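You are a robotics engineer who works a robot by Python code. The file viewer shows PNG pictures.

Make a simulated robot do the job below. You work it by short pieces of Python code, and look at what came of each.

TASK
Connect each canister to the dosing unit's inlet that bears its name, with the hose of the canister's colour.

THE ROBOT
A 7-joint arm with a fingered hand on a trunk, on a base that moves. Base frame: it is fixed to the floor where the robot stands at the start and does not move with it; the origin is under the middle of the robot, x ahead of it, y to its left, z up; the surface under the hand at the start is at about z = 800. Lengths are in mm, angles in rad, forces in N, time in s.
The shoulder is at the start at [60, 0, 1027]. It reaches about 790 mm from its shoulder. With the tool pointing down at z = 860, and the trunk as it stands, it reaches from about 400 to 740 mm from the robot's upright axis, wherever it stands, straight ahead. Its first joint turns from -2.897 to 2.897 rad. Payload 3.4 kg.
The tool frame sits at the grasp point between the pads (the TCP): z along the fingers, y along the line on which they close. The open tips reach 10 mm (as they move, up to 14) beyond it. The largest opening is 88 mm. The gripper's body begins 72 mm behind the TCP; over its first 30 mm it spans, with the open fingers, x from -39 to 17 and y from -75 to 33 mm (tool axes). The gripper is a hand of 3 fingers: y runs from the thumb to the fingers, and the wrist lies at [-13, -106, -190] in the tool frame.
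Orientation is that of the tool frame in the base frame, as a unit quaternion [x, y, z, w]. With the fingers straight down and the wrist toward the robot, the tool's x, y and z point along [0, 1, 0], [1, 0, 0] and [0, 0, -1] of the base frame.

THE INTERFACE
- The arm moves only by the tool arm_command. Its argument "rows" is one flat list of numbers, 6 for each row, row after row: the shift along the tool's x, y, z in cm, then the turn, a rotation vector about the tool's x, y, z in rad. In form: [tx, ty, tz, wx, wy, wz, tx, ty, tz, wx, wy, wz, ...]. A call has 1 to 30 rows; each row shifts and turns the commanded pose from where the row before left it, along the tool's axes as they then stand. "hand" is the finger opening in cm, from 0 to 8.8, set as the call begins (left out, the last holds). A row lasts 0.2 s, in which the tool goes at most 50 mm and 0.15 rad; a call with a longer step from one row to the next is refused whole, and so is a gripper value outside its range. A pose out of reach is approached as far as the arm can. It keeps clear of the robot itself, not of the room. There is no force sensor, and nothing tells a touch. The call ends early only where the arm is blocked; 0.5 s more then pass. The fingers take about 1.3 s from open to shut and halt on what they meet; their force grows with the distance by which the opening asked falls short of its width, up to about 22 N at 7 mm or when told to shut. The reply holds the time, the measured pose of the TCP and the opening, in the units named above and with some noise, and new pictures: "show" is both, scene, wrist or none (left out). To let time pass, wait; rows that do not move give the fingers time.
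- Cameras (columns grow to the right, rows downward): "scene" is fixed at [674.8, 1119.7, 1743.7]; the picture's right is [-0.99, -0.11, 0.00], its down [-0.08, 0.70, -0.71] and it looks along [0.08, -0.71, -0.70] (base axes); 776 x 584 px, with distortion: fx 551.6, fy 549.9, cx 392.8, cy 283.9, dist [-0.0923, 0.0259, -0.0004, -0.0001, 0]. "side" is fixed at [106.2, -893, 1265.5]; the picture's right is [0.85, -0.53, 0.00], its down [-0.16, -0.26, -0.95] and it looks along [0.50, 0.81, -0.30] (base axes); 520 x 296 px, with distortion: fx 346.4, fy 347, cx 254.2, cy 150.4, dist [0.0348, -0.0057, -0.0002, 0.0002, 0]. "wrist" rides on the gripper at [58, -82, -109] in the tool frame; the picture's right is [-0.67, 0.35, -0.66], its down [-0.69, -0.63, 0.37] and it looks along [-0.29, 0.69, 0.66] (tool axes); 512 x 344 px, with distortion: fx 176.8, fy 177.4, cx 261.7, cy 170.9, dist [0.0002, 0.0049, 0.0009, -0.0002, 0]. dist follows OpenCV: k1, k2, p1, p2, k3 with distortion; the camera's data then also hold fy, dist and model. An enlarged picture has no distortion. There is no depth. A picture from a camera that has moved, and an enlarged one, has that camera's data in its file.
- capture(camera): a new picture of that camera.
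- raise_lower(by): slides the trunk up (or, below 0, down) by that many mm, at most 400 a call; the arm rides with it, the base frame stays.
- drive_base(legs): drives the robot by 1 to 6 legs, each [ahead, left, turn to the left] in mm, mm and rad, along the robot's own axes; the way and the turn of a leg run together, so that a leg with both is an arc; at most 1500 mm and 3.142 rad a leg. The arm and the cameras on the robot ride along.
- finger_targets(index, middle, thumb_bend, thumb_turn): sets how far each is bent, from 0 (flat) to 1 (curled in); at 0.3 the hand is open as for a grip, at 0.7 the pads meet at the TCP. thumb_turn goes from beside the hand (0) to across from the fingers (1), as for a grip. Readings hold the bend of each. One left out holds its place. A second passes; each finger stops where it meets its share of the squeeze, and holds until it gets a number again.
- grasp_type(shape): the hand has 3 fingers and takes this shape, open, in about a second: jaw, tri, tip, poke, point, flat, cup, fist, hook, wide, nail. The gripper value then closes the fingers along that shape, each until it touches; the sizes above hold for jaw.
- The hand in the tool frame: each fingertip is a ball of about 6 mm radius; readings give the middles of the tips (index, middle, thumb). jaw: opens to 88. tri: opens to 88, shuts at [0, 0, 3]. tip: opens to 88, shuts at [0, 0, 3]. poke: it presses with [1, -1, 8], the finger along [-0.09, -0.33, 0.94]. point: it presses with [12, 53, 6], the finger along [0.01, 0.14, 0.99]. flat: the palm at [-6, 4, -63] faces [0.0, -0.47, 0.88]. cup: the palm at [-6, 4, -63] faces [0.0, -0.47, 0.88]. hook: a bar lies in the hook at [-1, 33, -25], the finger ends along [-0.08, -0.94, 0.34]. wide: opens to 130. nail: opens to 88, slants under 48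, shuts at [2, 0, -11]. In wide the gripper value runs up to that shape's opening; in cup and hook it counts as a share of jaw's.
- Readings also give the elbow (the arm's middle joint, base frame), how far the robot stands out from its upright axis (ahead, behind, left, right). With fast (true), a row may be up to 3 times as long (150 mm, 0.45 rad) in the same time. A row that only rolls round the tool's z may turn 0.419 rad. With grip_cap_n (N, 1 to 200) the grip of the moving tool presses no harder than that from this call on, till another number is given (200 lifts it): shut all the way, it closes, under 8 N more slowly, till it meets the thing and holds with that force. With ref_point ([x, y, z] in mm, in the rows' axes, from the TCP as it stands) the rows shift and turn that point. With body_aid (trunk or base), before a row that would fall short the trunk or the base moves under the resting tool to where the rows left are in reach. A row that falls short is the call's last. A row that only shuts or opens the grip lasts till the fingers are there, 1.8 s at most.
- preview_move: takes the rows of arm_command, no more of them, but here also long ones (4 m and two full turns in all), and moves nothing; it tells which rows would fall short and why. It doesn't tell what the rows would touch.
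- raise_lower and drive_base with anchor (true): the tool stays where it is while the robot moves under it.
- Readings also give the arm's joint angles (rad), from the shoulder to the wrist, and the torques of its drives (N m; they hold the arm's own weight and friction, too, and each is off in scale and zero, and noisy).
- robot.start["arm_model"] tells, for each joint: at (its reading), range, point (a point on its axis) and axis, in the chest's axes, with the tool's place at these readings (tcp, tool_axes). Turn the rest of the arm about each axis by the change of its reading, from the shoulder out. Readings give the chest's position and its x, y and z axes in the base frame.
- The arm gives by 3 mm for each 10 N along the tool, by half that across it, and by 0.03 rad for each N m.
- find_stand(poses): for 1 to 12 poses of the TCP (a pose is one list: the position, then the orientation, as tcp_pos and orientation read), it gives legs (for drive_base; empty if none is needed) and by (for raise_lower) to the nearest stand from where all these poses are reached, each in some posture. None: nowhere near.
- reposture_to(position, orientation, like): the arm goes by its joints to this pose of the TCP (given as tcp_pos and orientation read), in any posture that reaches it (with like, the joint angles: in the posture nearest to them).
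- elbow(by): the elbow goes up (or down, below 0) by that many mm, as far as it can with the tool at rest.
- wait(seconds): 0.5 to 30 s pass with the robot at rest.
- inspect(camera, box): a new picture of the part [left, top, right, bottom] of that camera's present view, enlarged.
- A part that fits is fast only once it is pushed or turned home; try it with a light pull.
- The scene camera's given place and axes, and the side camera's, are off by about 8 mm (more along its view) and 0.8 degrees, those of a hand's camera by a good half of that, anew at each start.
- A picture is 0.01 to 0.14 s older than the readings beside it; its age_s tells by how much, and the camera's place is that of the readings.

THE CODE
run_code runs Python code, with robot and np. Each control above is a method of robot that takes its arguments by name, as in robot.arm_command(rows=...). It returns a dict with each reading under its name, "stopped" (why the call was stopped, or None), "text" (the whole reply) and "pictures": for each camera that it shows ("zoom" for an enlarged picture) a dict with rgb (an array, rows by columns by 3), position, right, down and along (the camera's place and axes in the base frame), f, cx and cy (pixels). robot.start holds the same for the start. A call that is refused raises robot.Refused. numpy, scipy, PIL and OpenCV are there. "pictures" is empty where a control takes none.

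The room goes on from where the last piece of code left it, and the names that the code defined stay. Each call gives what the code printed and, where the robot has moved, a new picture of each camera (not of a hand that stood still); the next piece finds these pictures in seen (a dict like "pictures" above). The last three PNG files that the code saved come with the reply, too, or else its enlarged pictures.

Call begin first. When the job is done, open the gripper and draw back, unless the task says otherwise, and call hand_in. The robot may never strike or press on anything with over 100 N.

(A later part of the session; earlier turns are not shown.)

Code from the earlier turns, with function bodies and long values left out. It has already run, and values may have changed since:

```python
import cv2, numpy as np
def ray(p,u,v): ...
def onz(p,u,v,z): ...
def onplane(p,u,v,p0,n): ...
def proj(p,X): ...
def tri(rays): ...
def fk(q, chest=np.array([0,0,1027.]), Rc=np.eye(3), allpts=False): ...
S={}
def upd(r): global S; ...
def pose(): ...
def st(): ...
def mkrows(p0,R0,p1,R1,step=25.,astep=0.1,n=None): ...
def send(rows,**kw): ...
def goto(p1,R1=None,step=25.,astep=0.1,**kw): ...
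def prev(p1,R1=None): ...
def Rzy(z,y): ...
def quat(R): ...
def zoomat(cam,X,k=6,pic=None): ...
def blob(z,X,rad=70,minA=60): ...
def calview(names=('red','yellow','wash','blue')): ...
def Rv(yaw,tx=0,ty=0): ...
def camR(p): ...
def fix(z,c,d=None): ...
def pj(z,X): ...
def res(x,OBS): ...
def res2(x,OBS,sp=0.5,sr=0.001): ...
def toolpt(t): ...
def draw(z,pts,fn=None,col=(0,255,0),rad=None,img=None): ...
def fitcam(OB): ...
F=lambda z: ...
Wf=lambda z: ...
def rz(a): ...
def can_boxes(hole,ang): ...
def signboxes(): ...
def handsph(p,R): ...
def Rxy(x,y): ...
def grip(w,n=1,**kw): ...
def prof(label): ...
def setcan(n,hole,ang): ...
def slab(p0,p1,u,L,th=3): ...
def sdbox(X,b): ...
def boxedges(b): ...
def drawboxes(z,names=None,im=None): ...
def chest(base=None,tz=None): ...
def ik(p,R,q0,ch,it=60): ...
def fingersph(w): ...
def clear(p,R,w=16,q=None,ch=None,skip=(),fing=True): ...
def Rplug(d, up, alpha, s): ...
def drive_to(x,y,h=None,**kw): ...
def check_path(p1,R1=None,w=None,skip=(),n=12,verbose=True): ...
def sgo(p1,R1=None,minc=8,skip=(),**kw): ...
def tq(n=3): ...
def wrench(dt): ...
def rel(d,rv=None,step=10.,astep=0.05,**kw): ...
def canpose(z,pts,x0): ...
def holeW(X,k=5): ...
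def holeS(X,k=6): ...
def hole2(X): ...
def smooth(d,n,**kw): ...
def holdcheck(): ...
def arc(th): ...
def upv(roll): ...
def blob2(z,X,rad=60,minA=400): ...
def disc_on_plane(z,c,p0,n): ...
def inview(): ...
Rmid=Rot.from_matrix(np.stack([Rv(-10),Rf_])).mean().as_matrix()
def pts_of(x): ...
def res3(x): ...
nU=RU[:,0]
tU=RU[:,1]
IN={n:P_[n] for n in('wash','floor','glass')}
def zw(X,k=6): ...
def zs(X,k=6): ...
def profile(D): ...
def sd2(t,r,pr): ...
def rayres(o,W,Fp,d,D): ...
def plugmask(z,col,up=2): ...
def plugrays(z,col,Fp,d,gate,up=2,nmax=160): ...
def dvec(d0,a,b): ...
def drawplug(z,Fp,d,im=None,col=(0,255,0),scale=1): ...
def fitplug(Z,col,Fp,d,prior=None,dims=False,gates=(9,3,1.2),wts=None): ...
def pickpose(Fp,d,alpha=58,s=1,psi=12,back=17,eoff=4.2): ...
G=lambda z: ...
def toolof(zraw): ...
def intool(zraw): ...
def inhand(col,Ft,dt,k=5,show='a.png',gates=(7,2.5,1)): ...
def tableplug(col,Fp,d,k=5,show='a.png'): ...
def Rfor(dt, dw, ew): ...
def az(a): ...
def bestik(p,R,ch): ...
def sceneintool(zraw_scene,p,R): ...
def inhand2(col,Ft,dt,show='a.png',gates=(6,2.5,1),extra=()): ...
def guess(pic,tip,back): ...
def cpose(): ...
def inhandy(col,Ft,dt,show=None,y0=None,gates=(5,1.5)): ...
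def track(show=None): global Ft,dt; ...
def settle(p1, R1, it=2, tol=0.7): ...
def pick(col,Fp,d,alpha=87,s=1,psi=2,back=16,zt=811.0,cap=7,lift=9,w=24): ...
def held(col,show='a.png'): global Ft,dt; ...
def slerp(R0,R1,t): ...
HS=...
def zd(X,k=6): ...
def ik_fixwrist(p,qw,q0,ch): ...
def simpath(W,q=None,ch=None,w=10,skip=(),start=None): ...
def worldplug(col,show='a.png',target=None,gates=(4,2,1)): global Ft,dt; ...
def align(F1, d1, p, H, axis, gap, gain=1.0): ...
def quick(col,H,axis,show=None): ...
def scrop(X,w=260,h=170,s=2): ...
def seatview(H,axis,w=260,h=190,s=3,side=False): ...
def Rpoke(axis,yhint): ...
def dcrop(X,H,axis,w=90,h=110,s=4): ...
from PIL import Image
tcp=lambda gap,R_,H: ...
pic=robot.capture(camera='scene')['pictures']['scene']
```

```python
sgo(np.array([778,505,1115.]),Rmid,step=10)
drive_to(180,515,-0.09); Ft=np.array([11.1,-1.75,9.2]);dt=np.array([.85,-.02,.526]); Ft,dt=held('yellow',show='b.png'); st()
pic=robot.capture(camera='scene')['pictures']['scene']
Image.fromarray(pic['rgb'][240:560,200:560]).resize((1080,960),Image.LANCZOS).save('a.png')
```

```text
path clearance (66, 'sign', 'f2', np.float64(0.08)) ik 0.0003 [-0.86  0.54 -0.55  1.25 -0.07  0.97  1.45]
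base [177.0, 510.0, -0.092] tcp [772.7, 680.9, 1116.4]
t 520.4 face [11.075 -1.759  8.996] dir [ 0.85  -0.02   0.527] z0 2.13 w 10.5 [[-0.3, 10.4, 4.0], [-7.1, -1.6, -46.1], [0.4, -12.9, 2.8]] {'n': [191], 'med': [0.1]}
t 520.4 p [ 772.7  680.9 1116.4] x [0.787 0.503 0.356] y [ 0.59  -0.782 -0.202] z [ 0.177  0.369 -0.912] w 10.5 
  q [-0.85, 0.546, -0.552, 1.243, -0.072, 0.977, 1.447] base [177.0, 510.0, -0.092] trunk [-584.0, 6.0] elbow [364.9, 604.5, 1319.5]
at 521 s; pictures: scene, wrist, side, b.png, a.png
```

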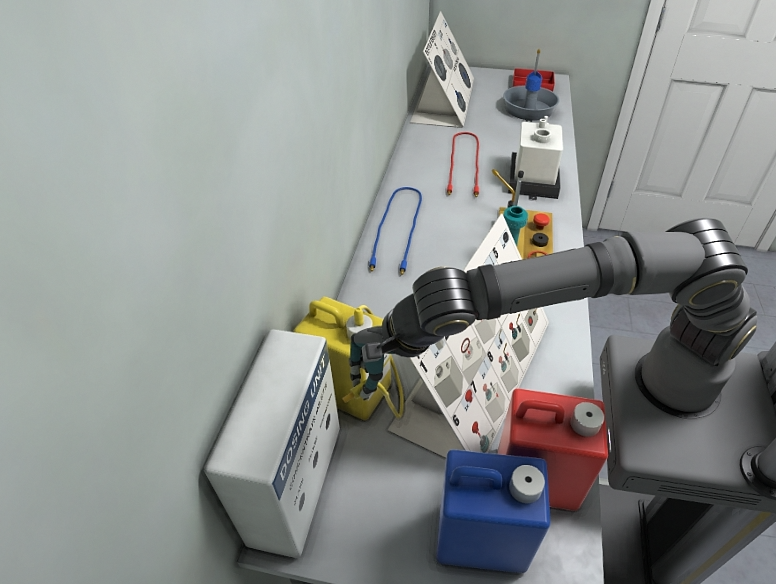

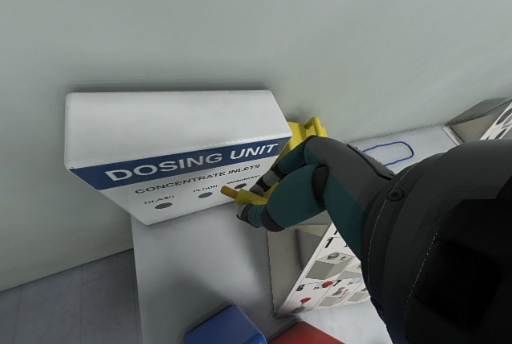

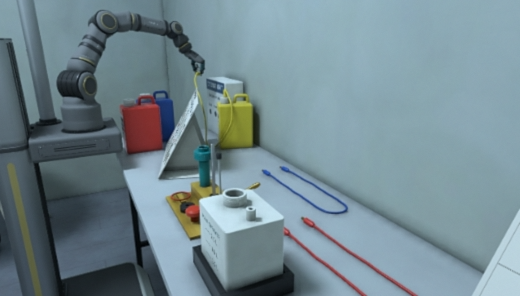

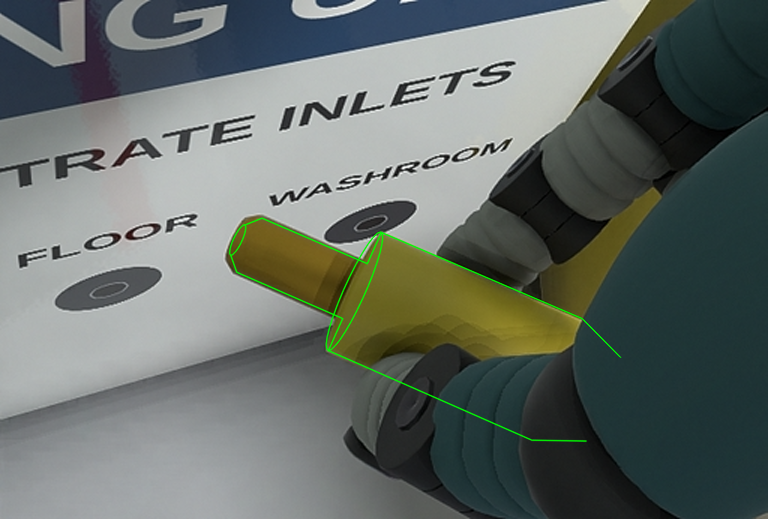

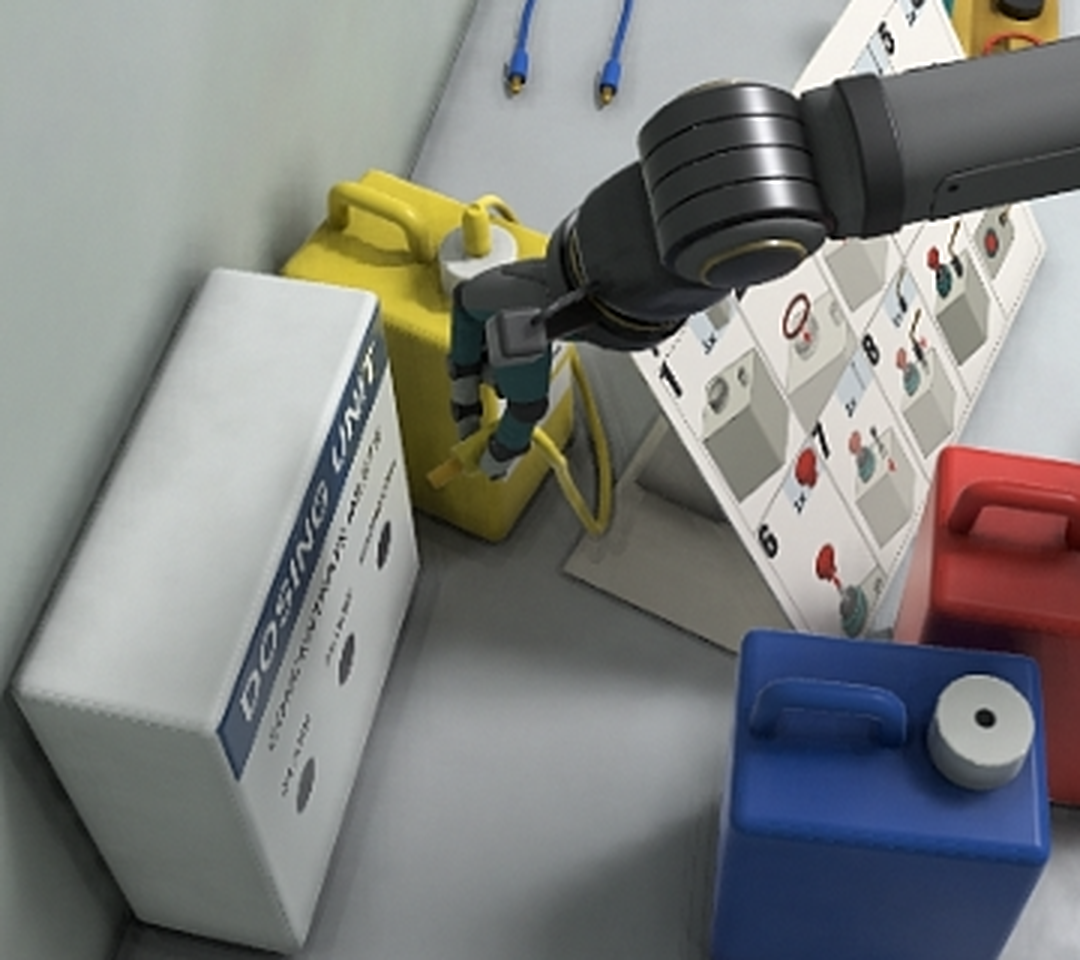

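```python
H=IN['floor']
Rfl=Rfor(dt,nU,upv(-35))
sgo(tcp(45,Rfl,H)+[0,0,120],Rfl,step=12,astep=0.06); Ft,dt=held('yellow',show=None)
Rfl=Rfor(dt,nU,upv(-35))
sgo(tcp(25,Rfl,H),Rfl,step=12,astep=0.06); Ft,dt=held('yellow',show=None); st()
F1,d1,p,R=worldplug('yellow',target=H)
```

```text
path clearance (51, 'sign', 'h0', np.float64(0.83)) ik 0.0009 [-0.94  0.71 -0.65  1.34  0.16  0.87  2.32]
t 524.6 face [11.079 -1.798  8.954] dir [ 0.844 -0.021  0.536] z0 1.92 w 10.5 [[-0.3, 10.4, 4.0], [-7.1, -1.6, -46.1], [0.4, -12.9, 2.8]] {'n': [189], 'med': [0.12]}
path clearance (41, 'unit', 'h7', np.float64(1.0)) ik 0.0006 [-0.85  0.97 -0.57  1.31  0.24  0.64  2.34]
t 527.3 face [11.066 -1.829  8.959] dir [ 0.868 -0.022  0.497] z0 2.62 w 10.5 [[-0.3, 10.4, 4.0], [-7.1, -1.6, -46.1], [0.4, -12.9, 2.8]] {'n': [195], 'med': [0.14]}
t 527.3 p [804.7 694.8 909.4] x [ 0.813 -0.399  0.423] y [-0.092 -0.807 -0.584] z [ 0.574  0.436 -0.693] w 10.5 
  q [-0.855, 0.965, -0.567, 1.312, 0.239, 0.637, 2.339] base [177.0, 509.8, -0.092] trunk [-584.0, 6.0] elbow [418.3, 651.6, 1233.4]
plug face [818.51  694.789 907.878] dir [ 0.993 -0.104  0.059] tip [834.295 693.128 908.818] | tool [10.754 -1.278  9.724] [ 0.874 -0.042  0.484] {'n': [176, 120], 'med': [0.14, 0.12]}
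at 527 s; pictures: scene, wrist, side, a.png
```

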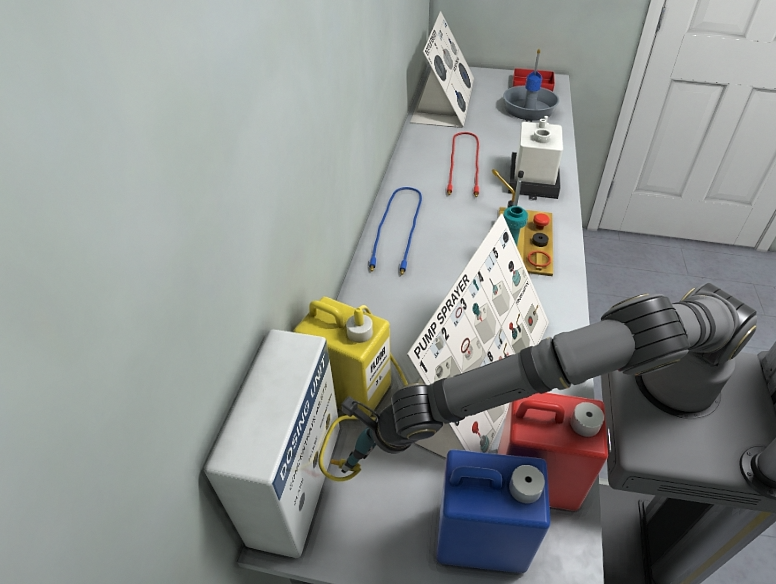

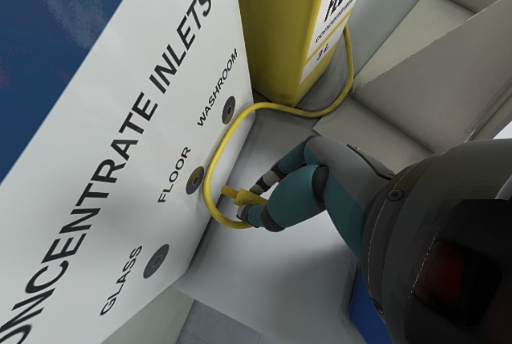

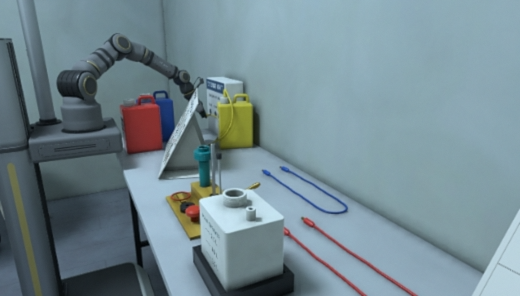

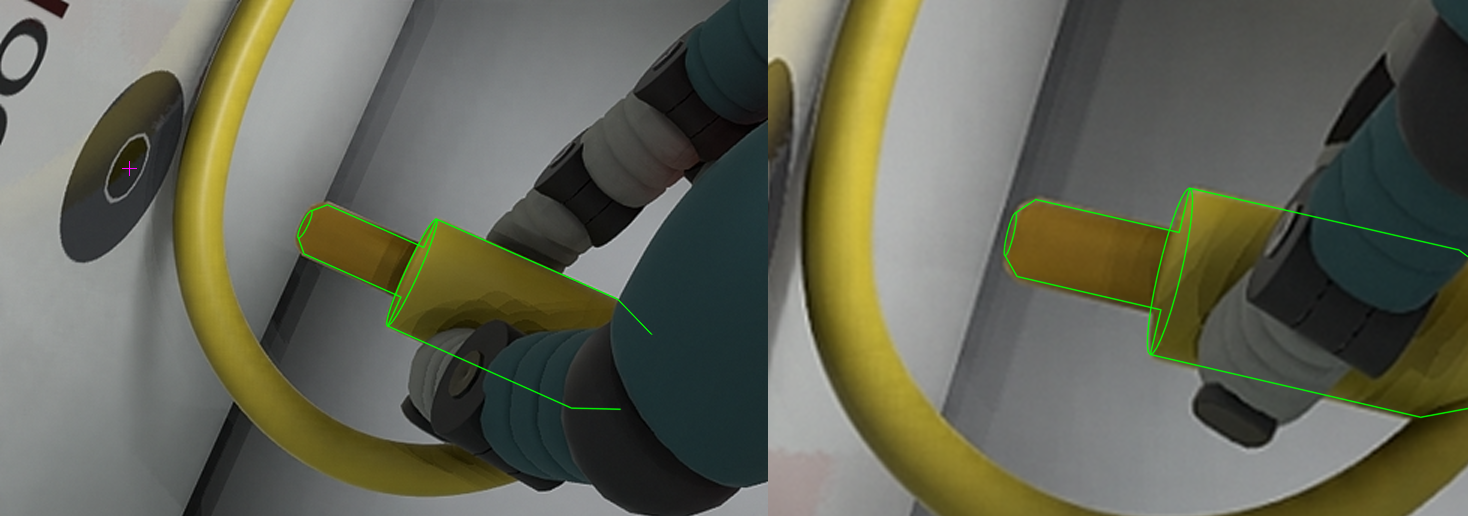

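```python
z1=zw(H-25*nU,k=2); z2=zs(H-25*nU+[0,-30,-10],k=4.5); z3=zd(H-25*nU+[0,-30,0],k=6)
def ymask(z):
    hsv=cv2.cvtColor(z['rgb'],cv2.COLOR_RGB2HSV).astype(int)
    return ((hsv[...,0]>22)&(hsv[...,0]<33)&(hsv[...,1]>130)&(hsv[...,2]>70))
def mark(z,pts,s=1.5,col=(255,0,255)):
    im=cv2.resize(z['rgb'],None,fx=s,fy=s,interpolation=cv2.INTER_CUBIC)
    for X in pts:
        u,v=(proj(z,X)[0]+.5)*s-.5; cv2.drawMarker(im,(int(round(u)),int(round(v))),col,cv2.MARKER_CROSS,10,1)
    return im
Image.fromarray(mark(z1,[H],2)).save('a.png'); Image.fromarray(mark(z2,[H],1.5)).save('b.png'); Image.fromarray(mark(z3,[H],2)).save('c.png')
print(z1['position'],z2['position'])
```

```text
[ 790.077  691.859 1069.722] [ 678.543 1125.668 1750.89 ]
at 527 s; pictures: a.png, b.png, c.png
```

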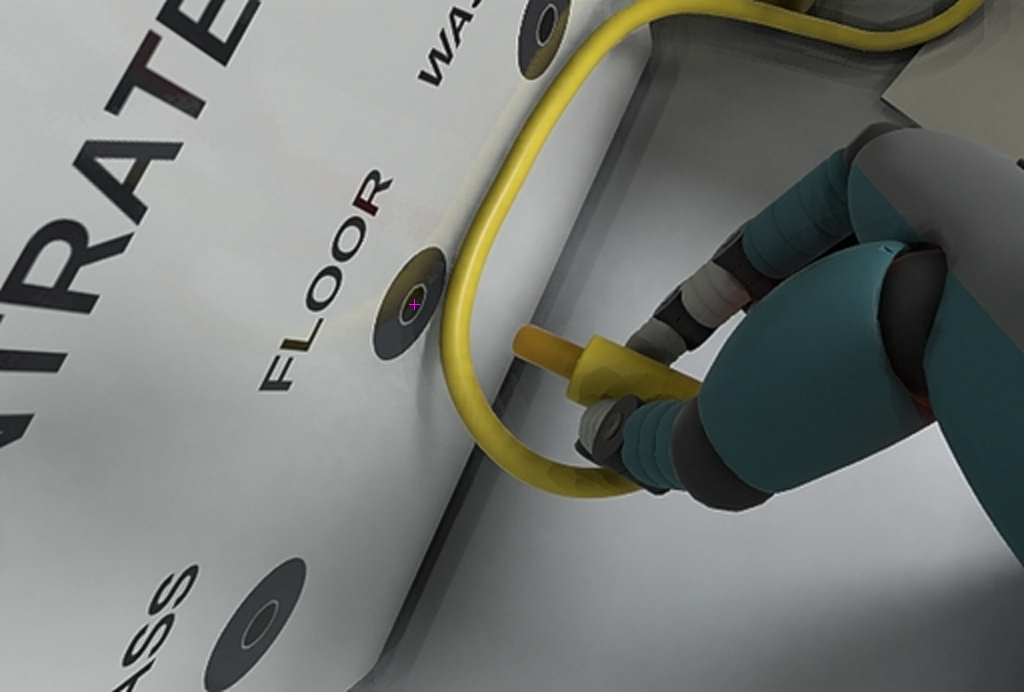

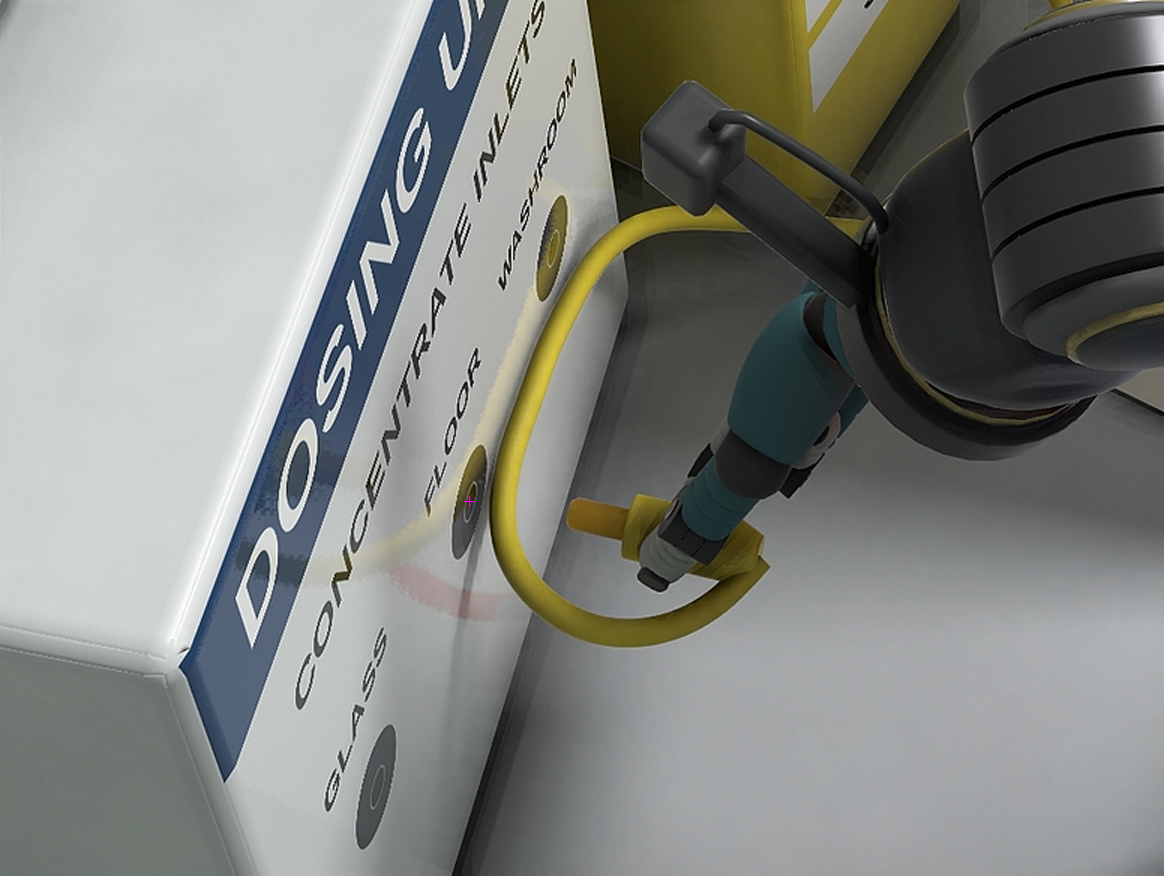

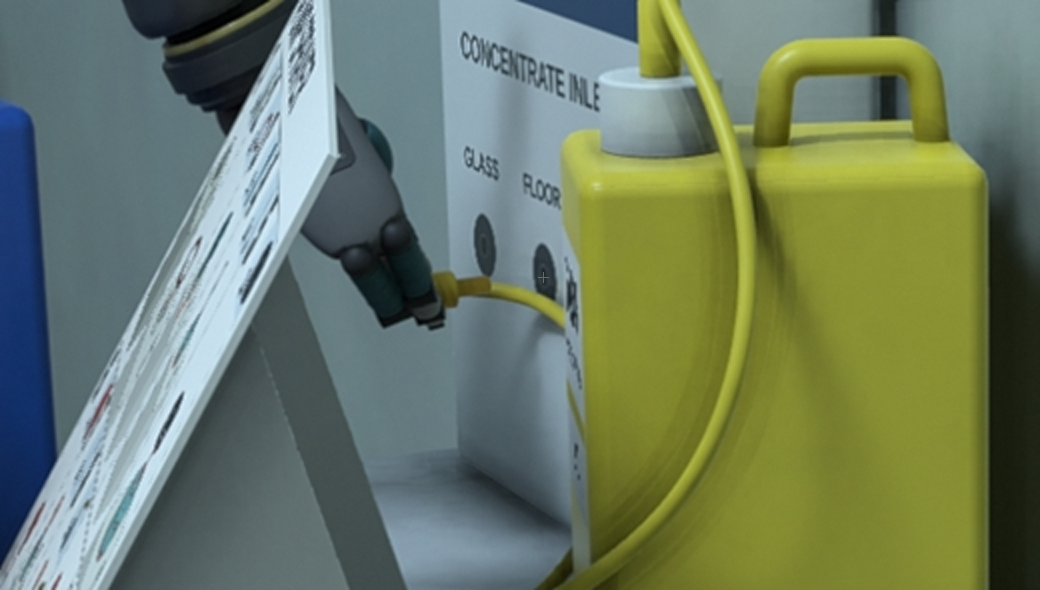

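```python
p,R=pose()
sgo(p+[0,0,-35],R,step=8); sgo(p+[0,0,-35]+15*nU,R,step=5); sgo(p+15*nU,R,step=8)
F1,d1,p,R=worldplug('yellow',target=H)
z2=zs(H-25*nU+[0,-30,-10],k=4.5); z3=zd(H-25*nU+[0,-30,0],k=6)
Image.fromarray(mark(z2,[H],1.2)).save('b.png'); Image.fromarray(mark(z3,[H],2)).save('c.png')
```

```text
path clearance (25, 'blue_handle', 'fore0.9', np.float64(1.0)) ik 0.0001 [-0.84  1.05 -0.54  1.29  0.25  0.58  2.35]
path clearance (24, 'blue_handle', 'fore0.9', np.float64(0.08)) ik 0.0001 [-0.8   1.09 -0.54  1.2   0.26  0.62  2.34]
path clearance (25, 'unit', 'h7', np.float64(0.17)) ik 0.0 [-0.81  1.02 -0.56  1.21  0.25  0.68  2.33]
plug face [834.899 694.289 908.595] dir [ 0.988 -0.152  0.027] tip [850.61  691.88  909.019] | tool [11.406 -1.563  8.779] [0.875 0.016 0.484] {'n': [155, 117], 'med': [0.11, 0.1]}
at 533 s; pictures: scene, wrist, side, a.png, b.png, c.png
```

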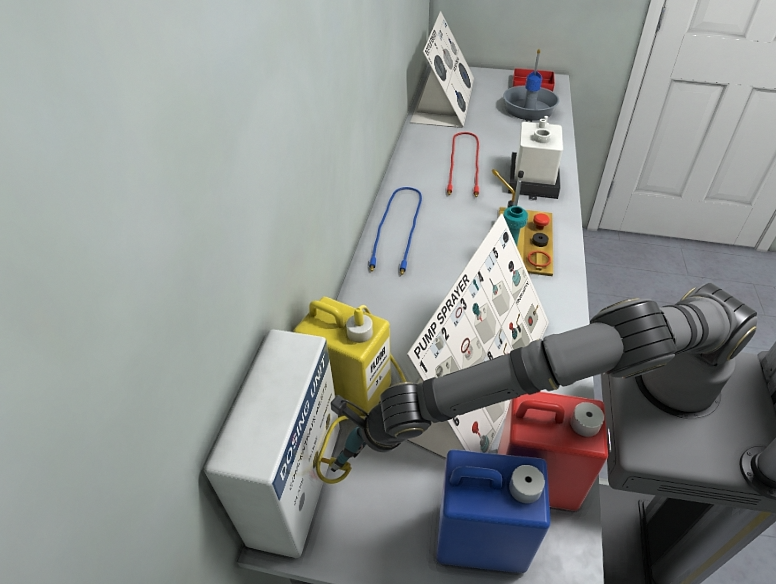

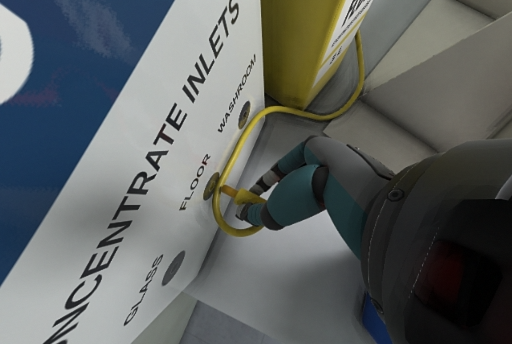

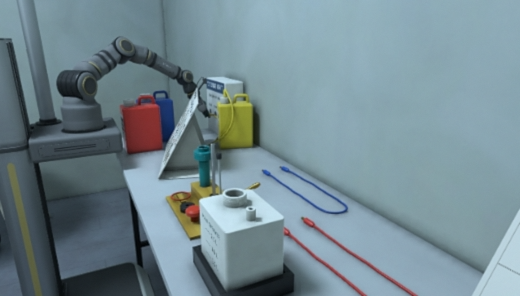

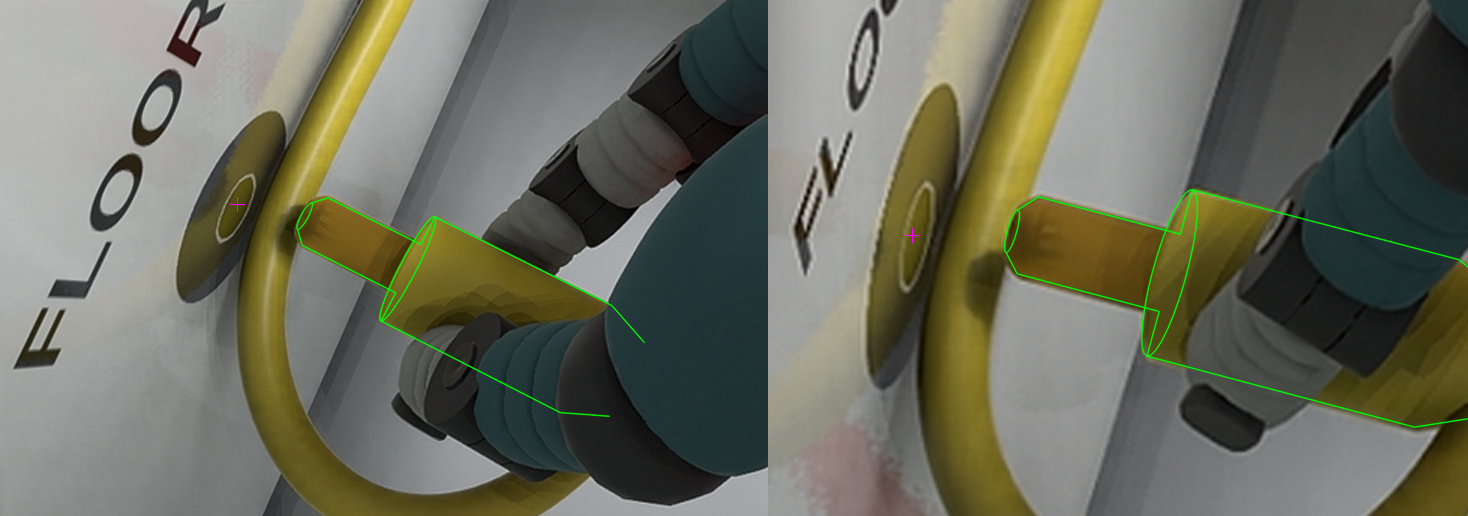

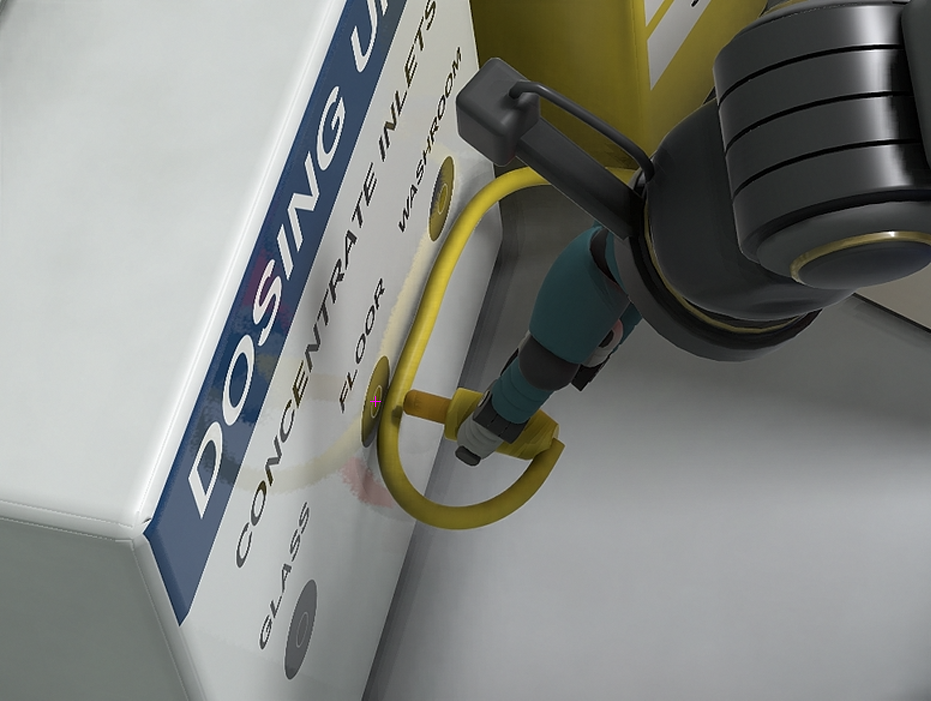

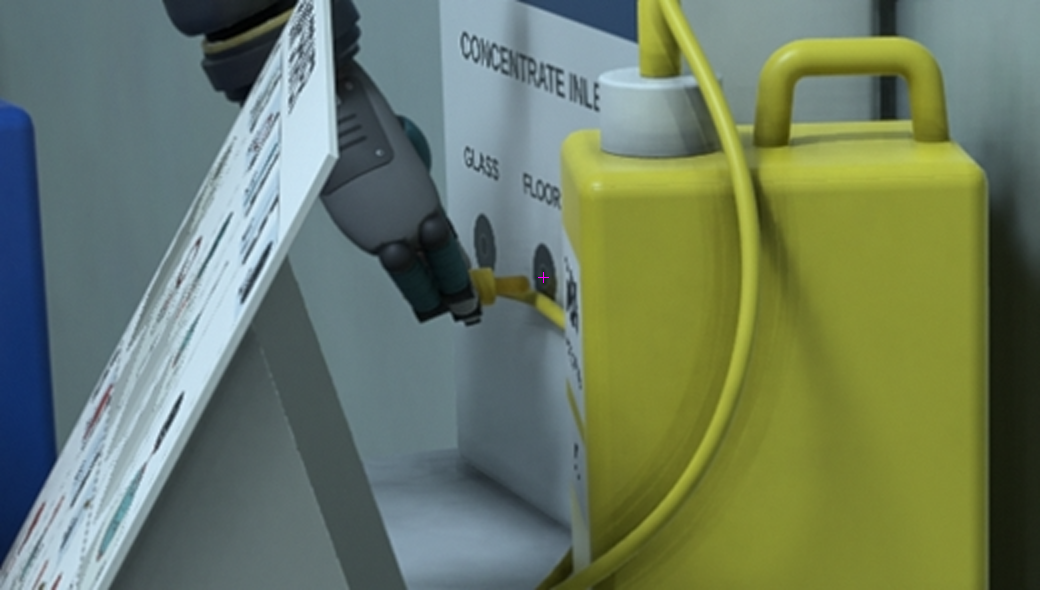

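```python
Ft,dt=np.array([11.2,-1.6,9.0]),np.array([.872,-.01,.49]); dt/=np.linalg.norm(dt)
for roll in (-35,-25,-15,-5):
    R_=Rfor(dt,nU,upv(roll)); print(roll); q=simpath([(tcp(10,R_,H),R_),(tcp(-10,R_,H),R_)]); print(clear(tcp(10,R_,H),R_,w=10,q=q))
print(HS)
```

```text
-35
[820. 694. 910.] [-0.78  1.02 -0.53  1.17  0.25  0.72  2.27] elbow [ 434.  645. 1224.] (19, 'unit', 'h7') 0.0
[840. 692. 910.] [-0.72  1.1  -0.52  1.02  0.26  0.78  2.26] elbow [ 448.  639. 1205.] (-1, 'unit', 'h7') 0.0
[(19, 'unit', 'h7'), (63, 'blue_handle', 'h5'), (67, 'blue', 'h3')]
-25
[820. 694. 910.] [-0.85  1.12 -0.63  1.04  0.16  0.87  2.36] elbow [ 432.  663. 1201.] (19, 'unit', 'h7') 0.0
[840. 693. 910.] [-0.77  1.2  -0.62  0.86  0.17  0.94  2.35] elbow [ 448.  653. 1181.] (-1, 'unit', 'h7') 0.0
[(19, 'unit', 'h7'), (50, 'blue_handle', 'fore0.8'), (67, 'blue', 'h3')]
-15
[820. 695. 911.] [-0.87  1.24 -0.7   0.87  0.08  1.04  2.41] elbow [ 435.  673. 1173.] (19, 'unit', 'h7') 0.001
[840. 693. 911.] [-0.77  1.34 -0.68  0.63  0.09  1.14  2.4 ] elbow [ 454.  655. 1147.] (-1, 'unit', 'h7') 0.0
[(19, 'unit', 'h7'), (34, 'blue_handle', 'fore0.8'), (50, 'red_handle', 'fore0.3')]
-5
[820. 695. 911.] [-0.85  1.39 -0.75  0.61  0.01  1.25  2.43] elbow [ 445.  670. 1136.] (17, 'blue_handle', 'fore0.8') 0.001
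[840. 693. 911.] [-0.75  1.47 -0.73  0.39  0.01  1.33  2.42] elbow [ 460.  650. 1114.] (-1, 'unit', 'h7') 0.025
[(12, 'blue_handle', 'fore0.6'), (19, 'red_handle', 'upper'), (19, 'unit', 'h7')]
[((-8, 25, -72), 20), ((-10, 0, -88), 25), ((-12, -28, -104), 30), ((-13, -52, -124), 37), ((-13, -78, -154), 38), ((-13, -106, -190), 46), ((0, -35, -62), 18), ((62, -93, -119), 24), ((40, -78, -122), 16), ((52, -120, -150), 16)]
at 533 s; pictures: none, as the robot has not moved
```

```python
R_=Rfor(dt,nU,upv(-18)); sgo(tcp(12,R_,H),R_,step=5,astep=0.04)
F1,d1,p,R=worldplug('yellow',target=H); st()
z2=zs(H-25*nU+[0,-30,-10],k=4.5); z3=zd(H-25*nU+[0,-30,0],k=6)
Image.fromarray(mark(z2,[H],1.2)).save('b.png'); Image.fromarray(mark(z3,[H],2)).save('c.png')
```

```text
path clearance (21, 'unit', 'h7', np.float64(1.0)) ik 0.0006 [-0.88  1.19 -0.68  0.94  0.1   0.98  2.4 ]
plug face [832.302 693.516 907.235] dir [ 0.997 -0.08   0.006] tip [848.151 692.237 907.333] | tool [10.52  -0.401 10.787] [ 0.876 -0.021  0.481] {'n': [171, 108], 'med': [0.12, 0.12]}
t 534.9 p [817.9 693.6 911.1] x [ 0.857 -0.239  0.456] y [-0.097 -0.945 -0.313] z [ 0.505  0.225 -0.833] w 8.6 
  q [-0.871, 1.189, -0.675, 0.934, 0.101, 0.99, 2.391] base [177.0, 509.8, -0.092] trunk [-584.0, 6.0] elbow [434.2, 665.7, 1183.7]
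at 535 s; pictures: scene, wrist, side, a.png, b.png, c.png
```

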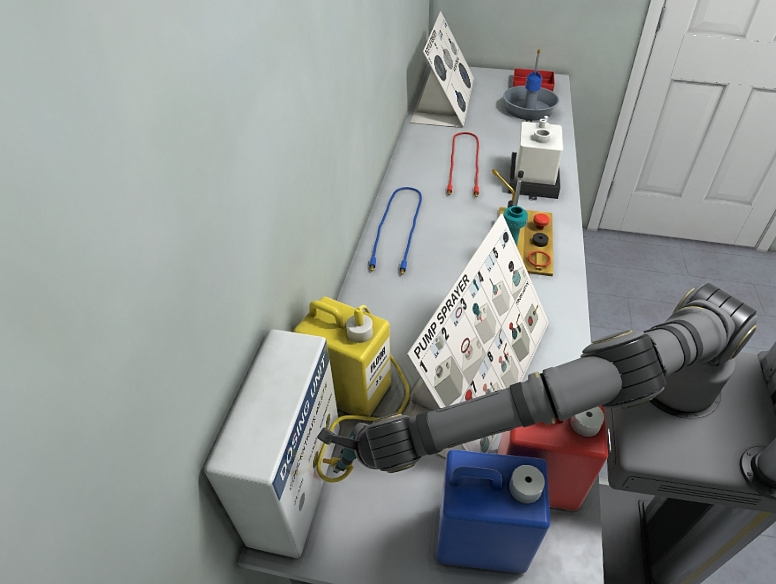

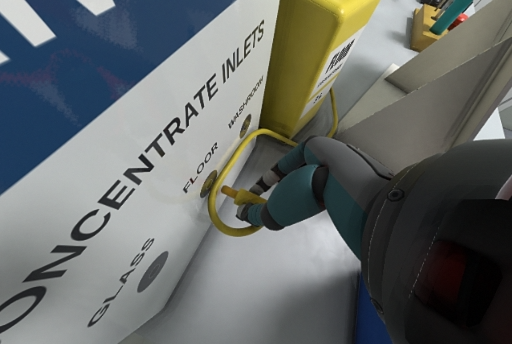

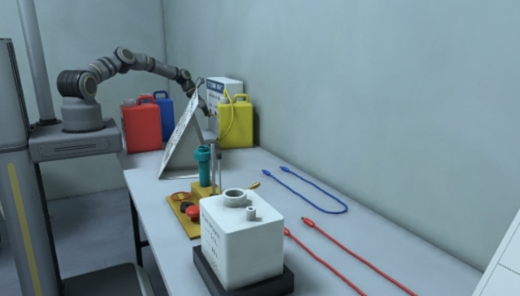

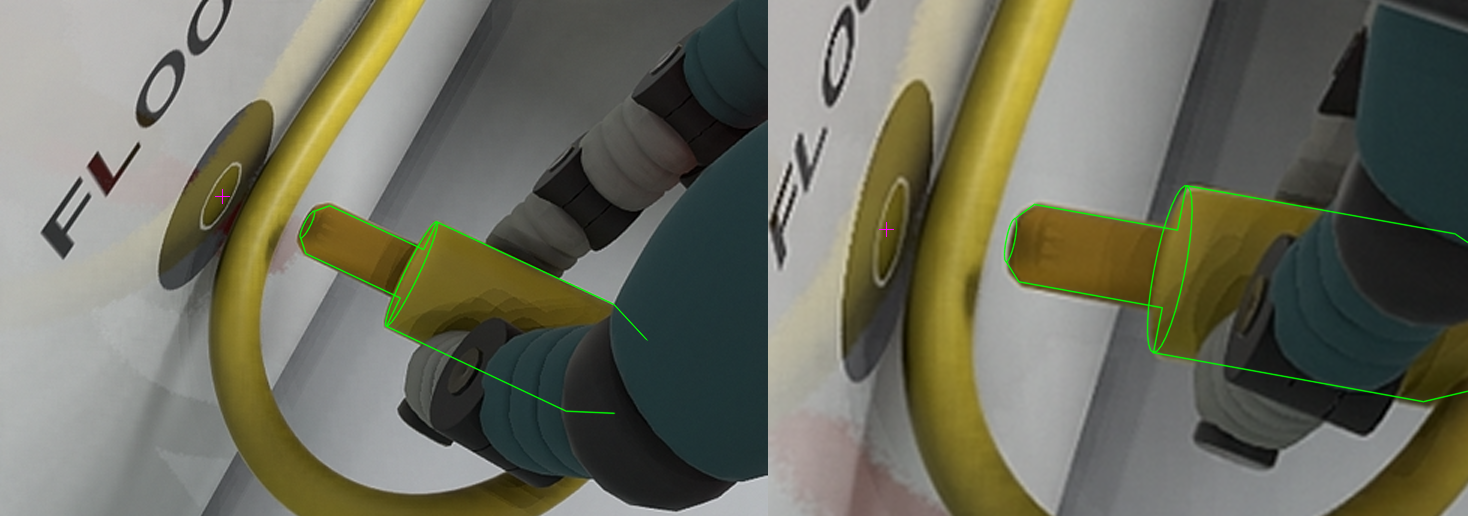

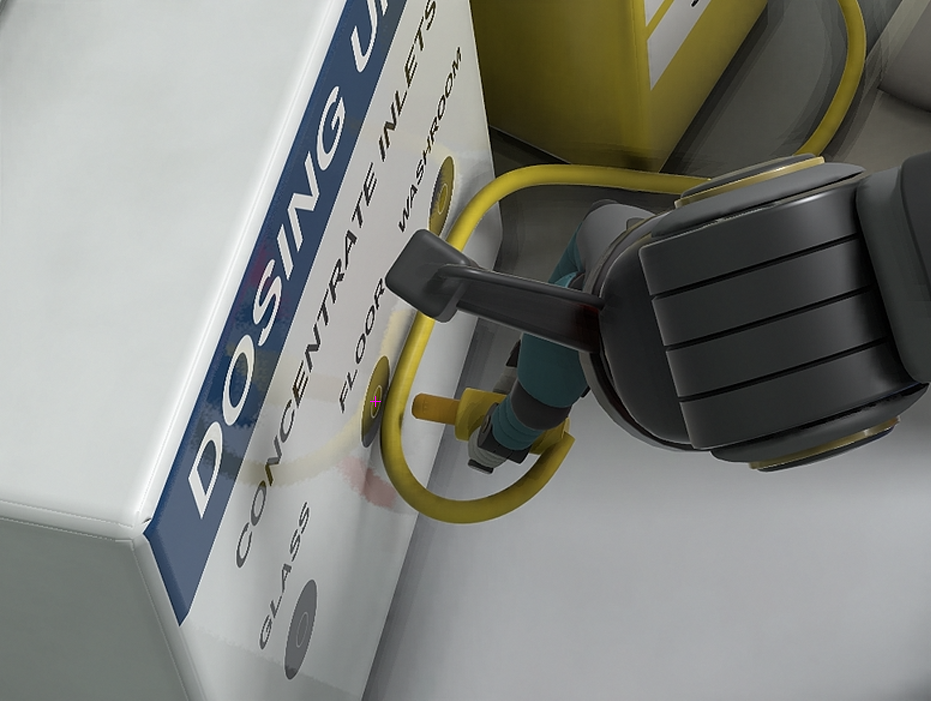

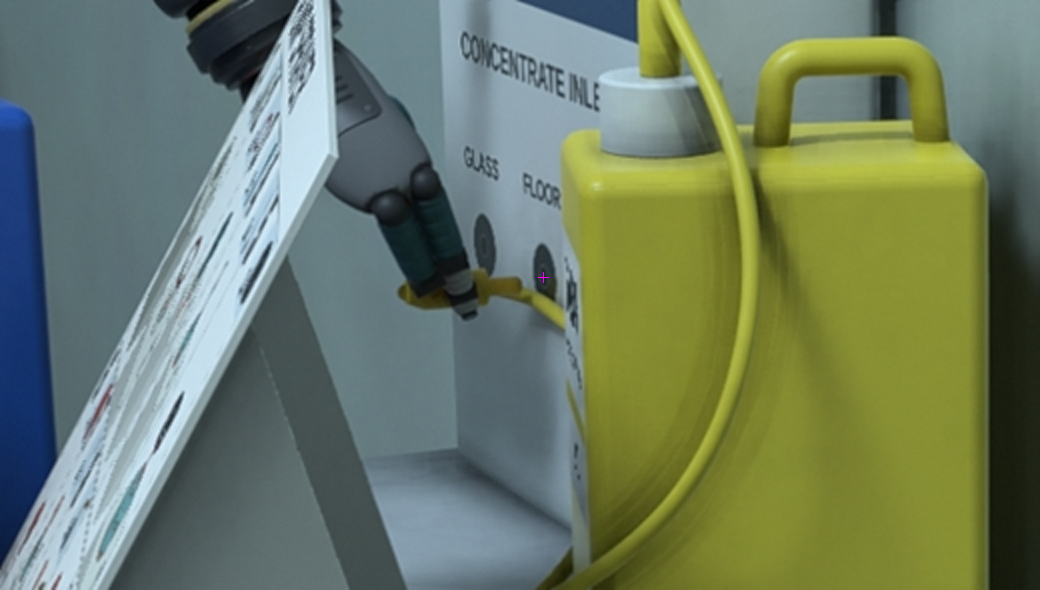

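```python
R_=Rfor(dt,nU,upv(-31)); sgo(tcp(10,R_,H),R_,step=5,astep=0.04)
F1,d1,p,R=worldplug('yellow',target=H,show=None); print('z0',Ft[2]-Ft[0]*dt[2]/dt[0],S['width'])
align(F1,d1,p,H,nU,3.0,gain=0.5)
F1,d1,p,R=worldplug('yellow',target=H); print('z0',Ft[2]-Ft[0]*dt[2]/dt[0],S['width'])
def off(F1,d1,H,axis=None):
    e=F1+15.9*d1-H
    if axis is None: print('tip: depth %.1f lat %.1f up %.1f | dir lat %.3f up %.3f'%(e@nU,e@tU,e[2],d1@tU,d1[2]))
    else: print('tip: depth %.1f dx %.1f dy %.1f | dir %.3f %.3f'%(-e[2],e[0],e[1],d1[0],d1[1]))
off(F1,d1,H); print(clear(*pose(),w=10,q=np.array(S['joint angles'])))
```

```text
path clearance (17, 'unit', 'h7', np.float64(1.0)) ik 0.0003 [-0.8   1.06 -0.57  1.11  0.22  0.8   2.3 ]
plug face [834.939 694.848 906.992] dir [ 0.996 -0.088 -0.018] tip [850.774 693.442 906.71 ] | tool [10.32  -0.216 11.041] [ 0.869 -0.006  0.495] {'n': [163, 117], 'med': [0.15, 0.09]}
z0 5.160733728564597 8.6
plug face [839.908 695.317 909.215] dir [ 0.997 -0.078 -0.017] tip [855.757 694.075 908.944] | tool [10.344 -0.511 10.767] [ 0.862 -0.01   0.506] {'n': [148, 96], 'med': [0.15, 0.1]}
z0 4.693869279441449 8.6
tip: depth -4.3 lat 0.5 up 0.1 | dir lat 0.010 up -0.017
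[(14, 'unit', 'h7'), (62, 'blue_handle', 'fore0.9'), (73, 'blue', 'h3')]
at 538 s; pictures: scene, wrist, side, a.png
```

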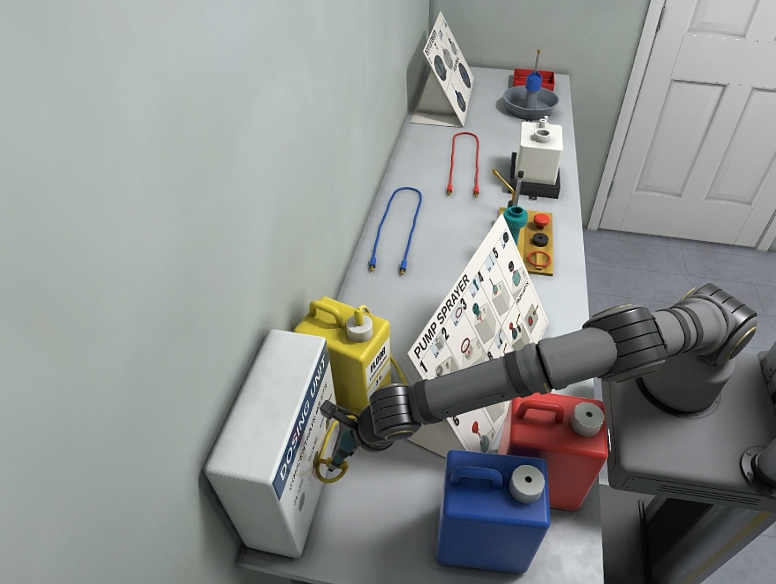

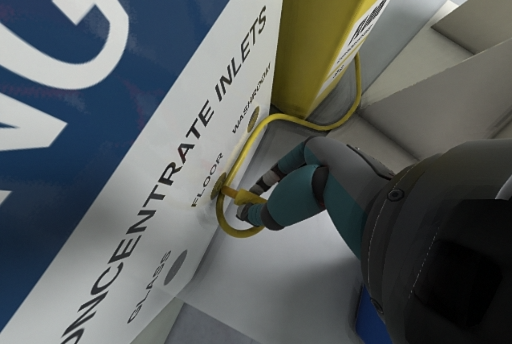

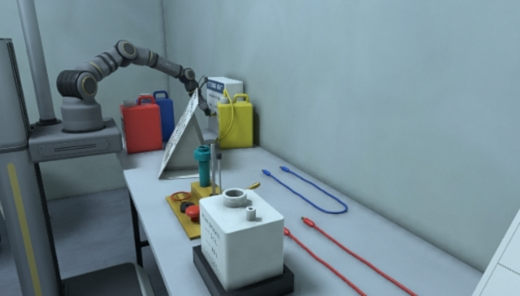

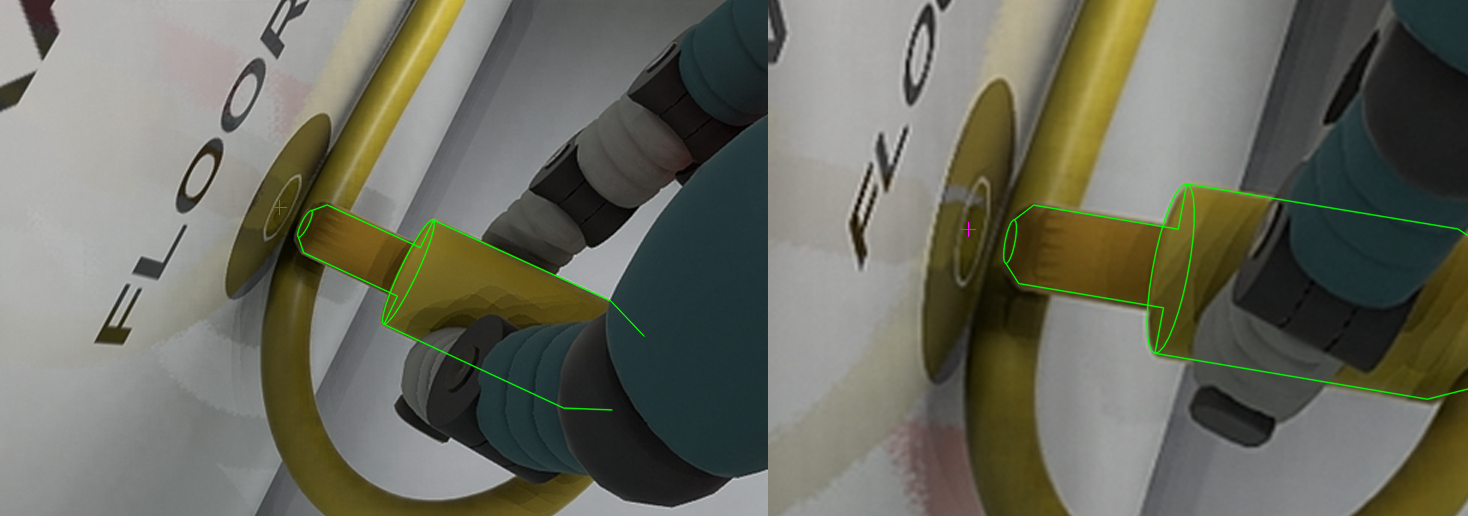

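```python
ims=[]
rel(4*nU-0.3*tU,step=2); ims.append(quick('yellow',H,nU))
rel(4*nU,step=2); ims.append(quick('yellow',H,nU))
rel(3*nU,step=1.5); ims.append(quick('yellow',H,nU))
Image.fromarray(np.hstack(ims)).save('b.png')
F1,d1,p,R=worldplug('yellow',target=H); off(F1,d1,H); print(clear(*pose(),w=10,q=np.array(S['joint angles'])))
```

```text
nominal depth -1.6 w 8.6 [[-0.1, 10.3, 3.9], [-7.0, -1.9, -47.2], [1.3, -12.9, 3.2]] tq [0.58, -8.75, -3.62, -6.03, -0.09, -0.28, -0.04]
nominal depth 2.9 w 8.6 [[-0.1, 10.3, 3.9], [-7.0, -1.9, -47.2], [0.0, -13.3, 3.1]] tq [0.7, -8.82, -3.72, -6.03, -0.11, -0.37, 0.01]
nominal depth 5.5 w 9.8 [[-0.1, 10.3, 3.9], [-7.0, -1.6, -48.1], [-0.2, -13.1, 1.6]] tq [0.74, -9.31, -4.34, -6.45, -0.2, -0.89, 0.08]
plug face [851.324 692.241 908.383] dir [ 0.994 -0.003  0.11 ] tip [867.128 692.196 910.125] | tool [11.642 -0.786 12.21 ] [ 0.887 -0.14   0.44 ] {'n': [136, 82], 'med': [0.22, 0.35]}
tip: depth 7.2 lat -0.4 up 1.3 | dir lat 0.085 up 0.110
[(3, 'unit', 'h7'), (64, 'blue_handle', 'fore0.8'), (80, 'yellow', 'h0')]
at 541 s; pictures: scene, wrist, side, b.png, a.png
```

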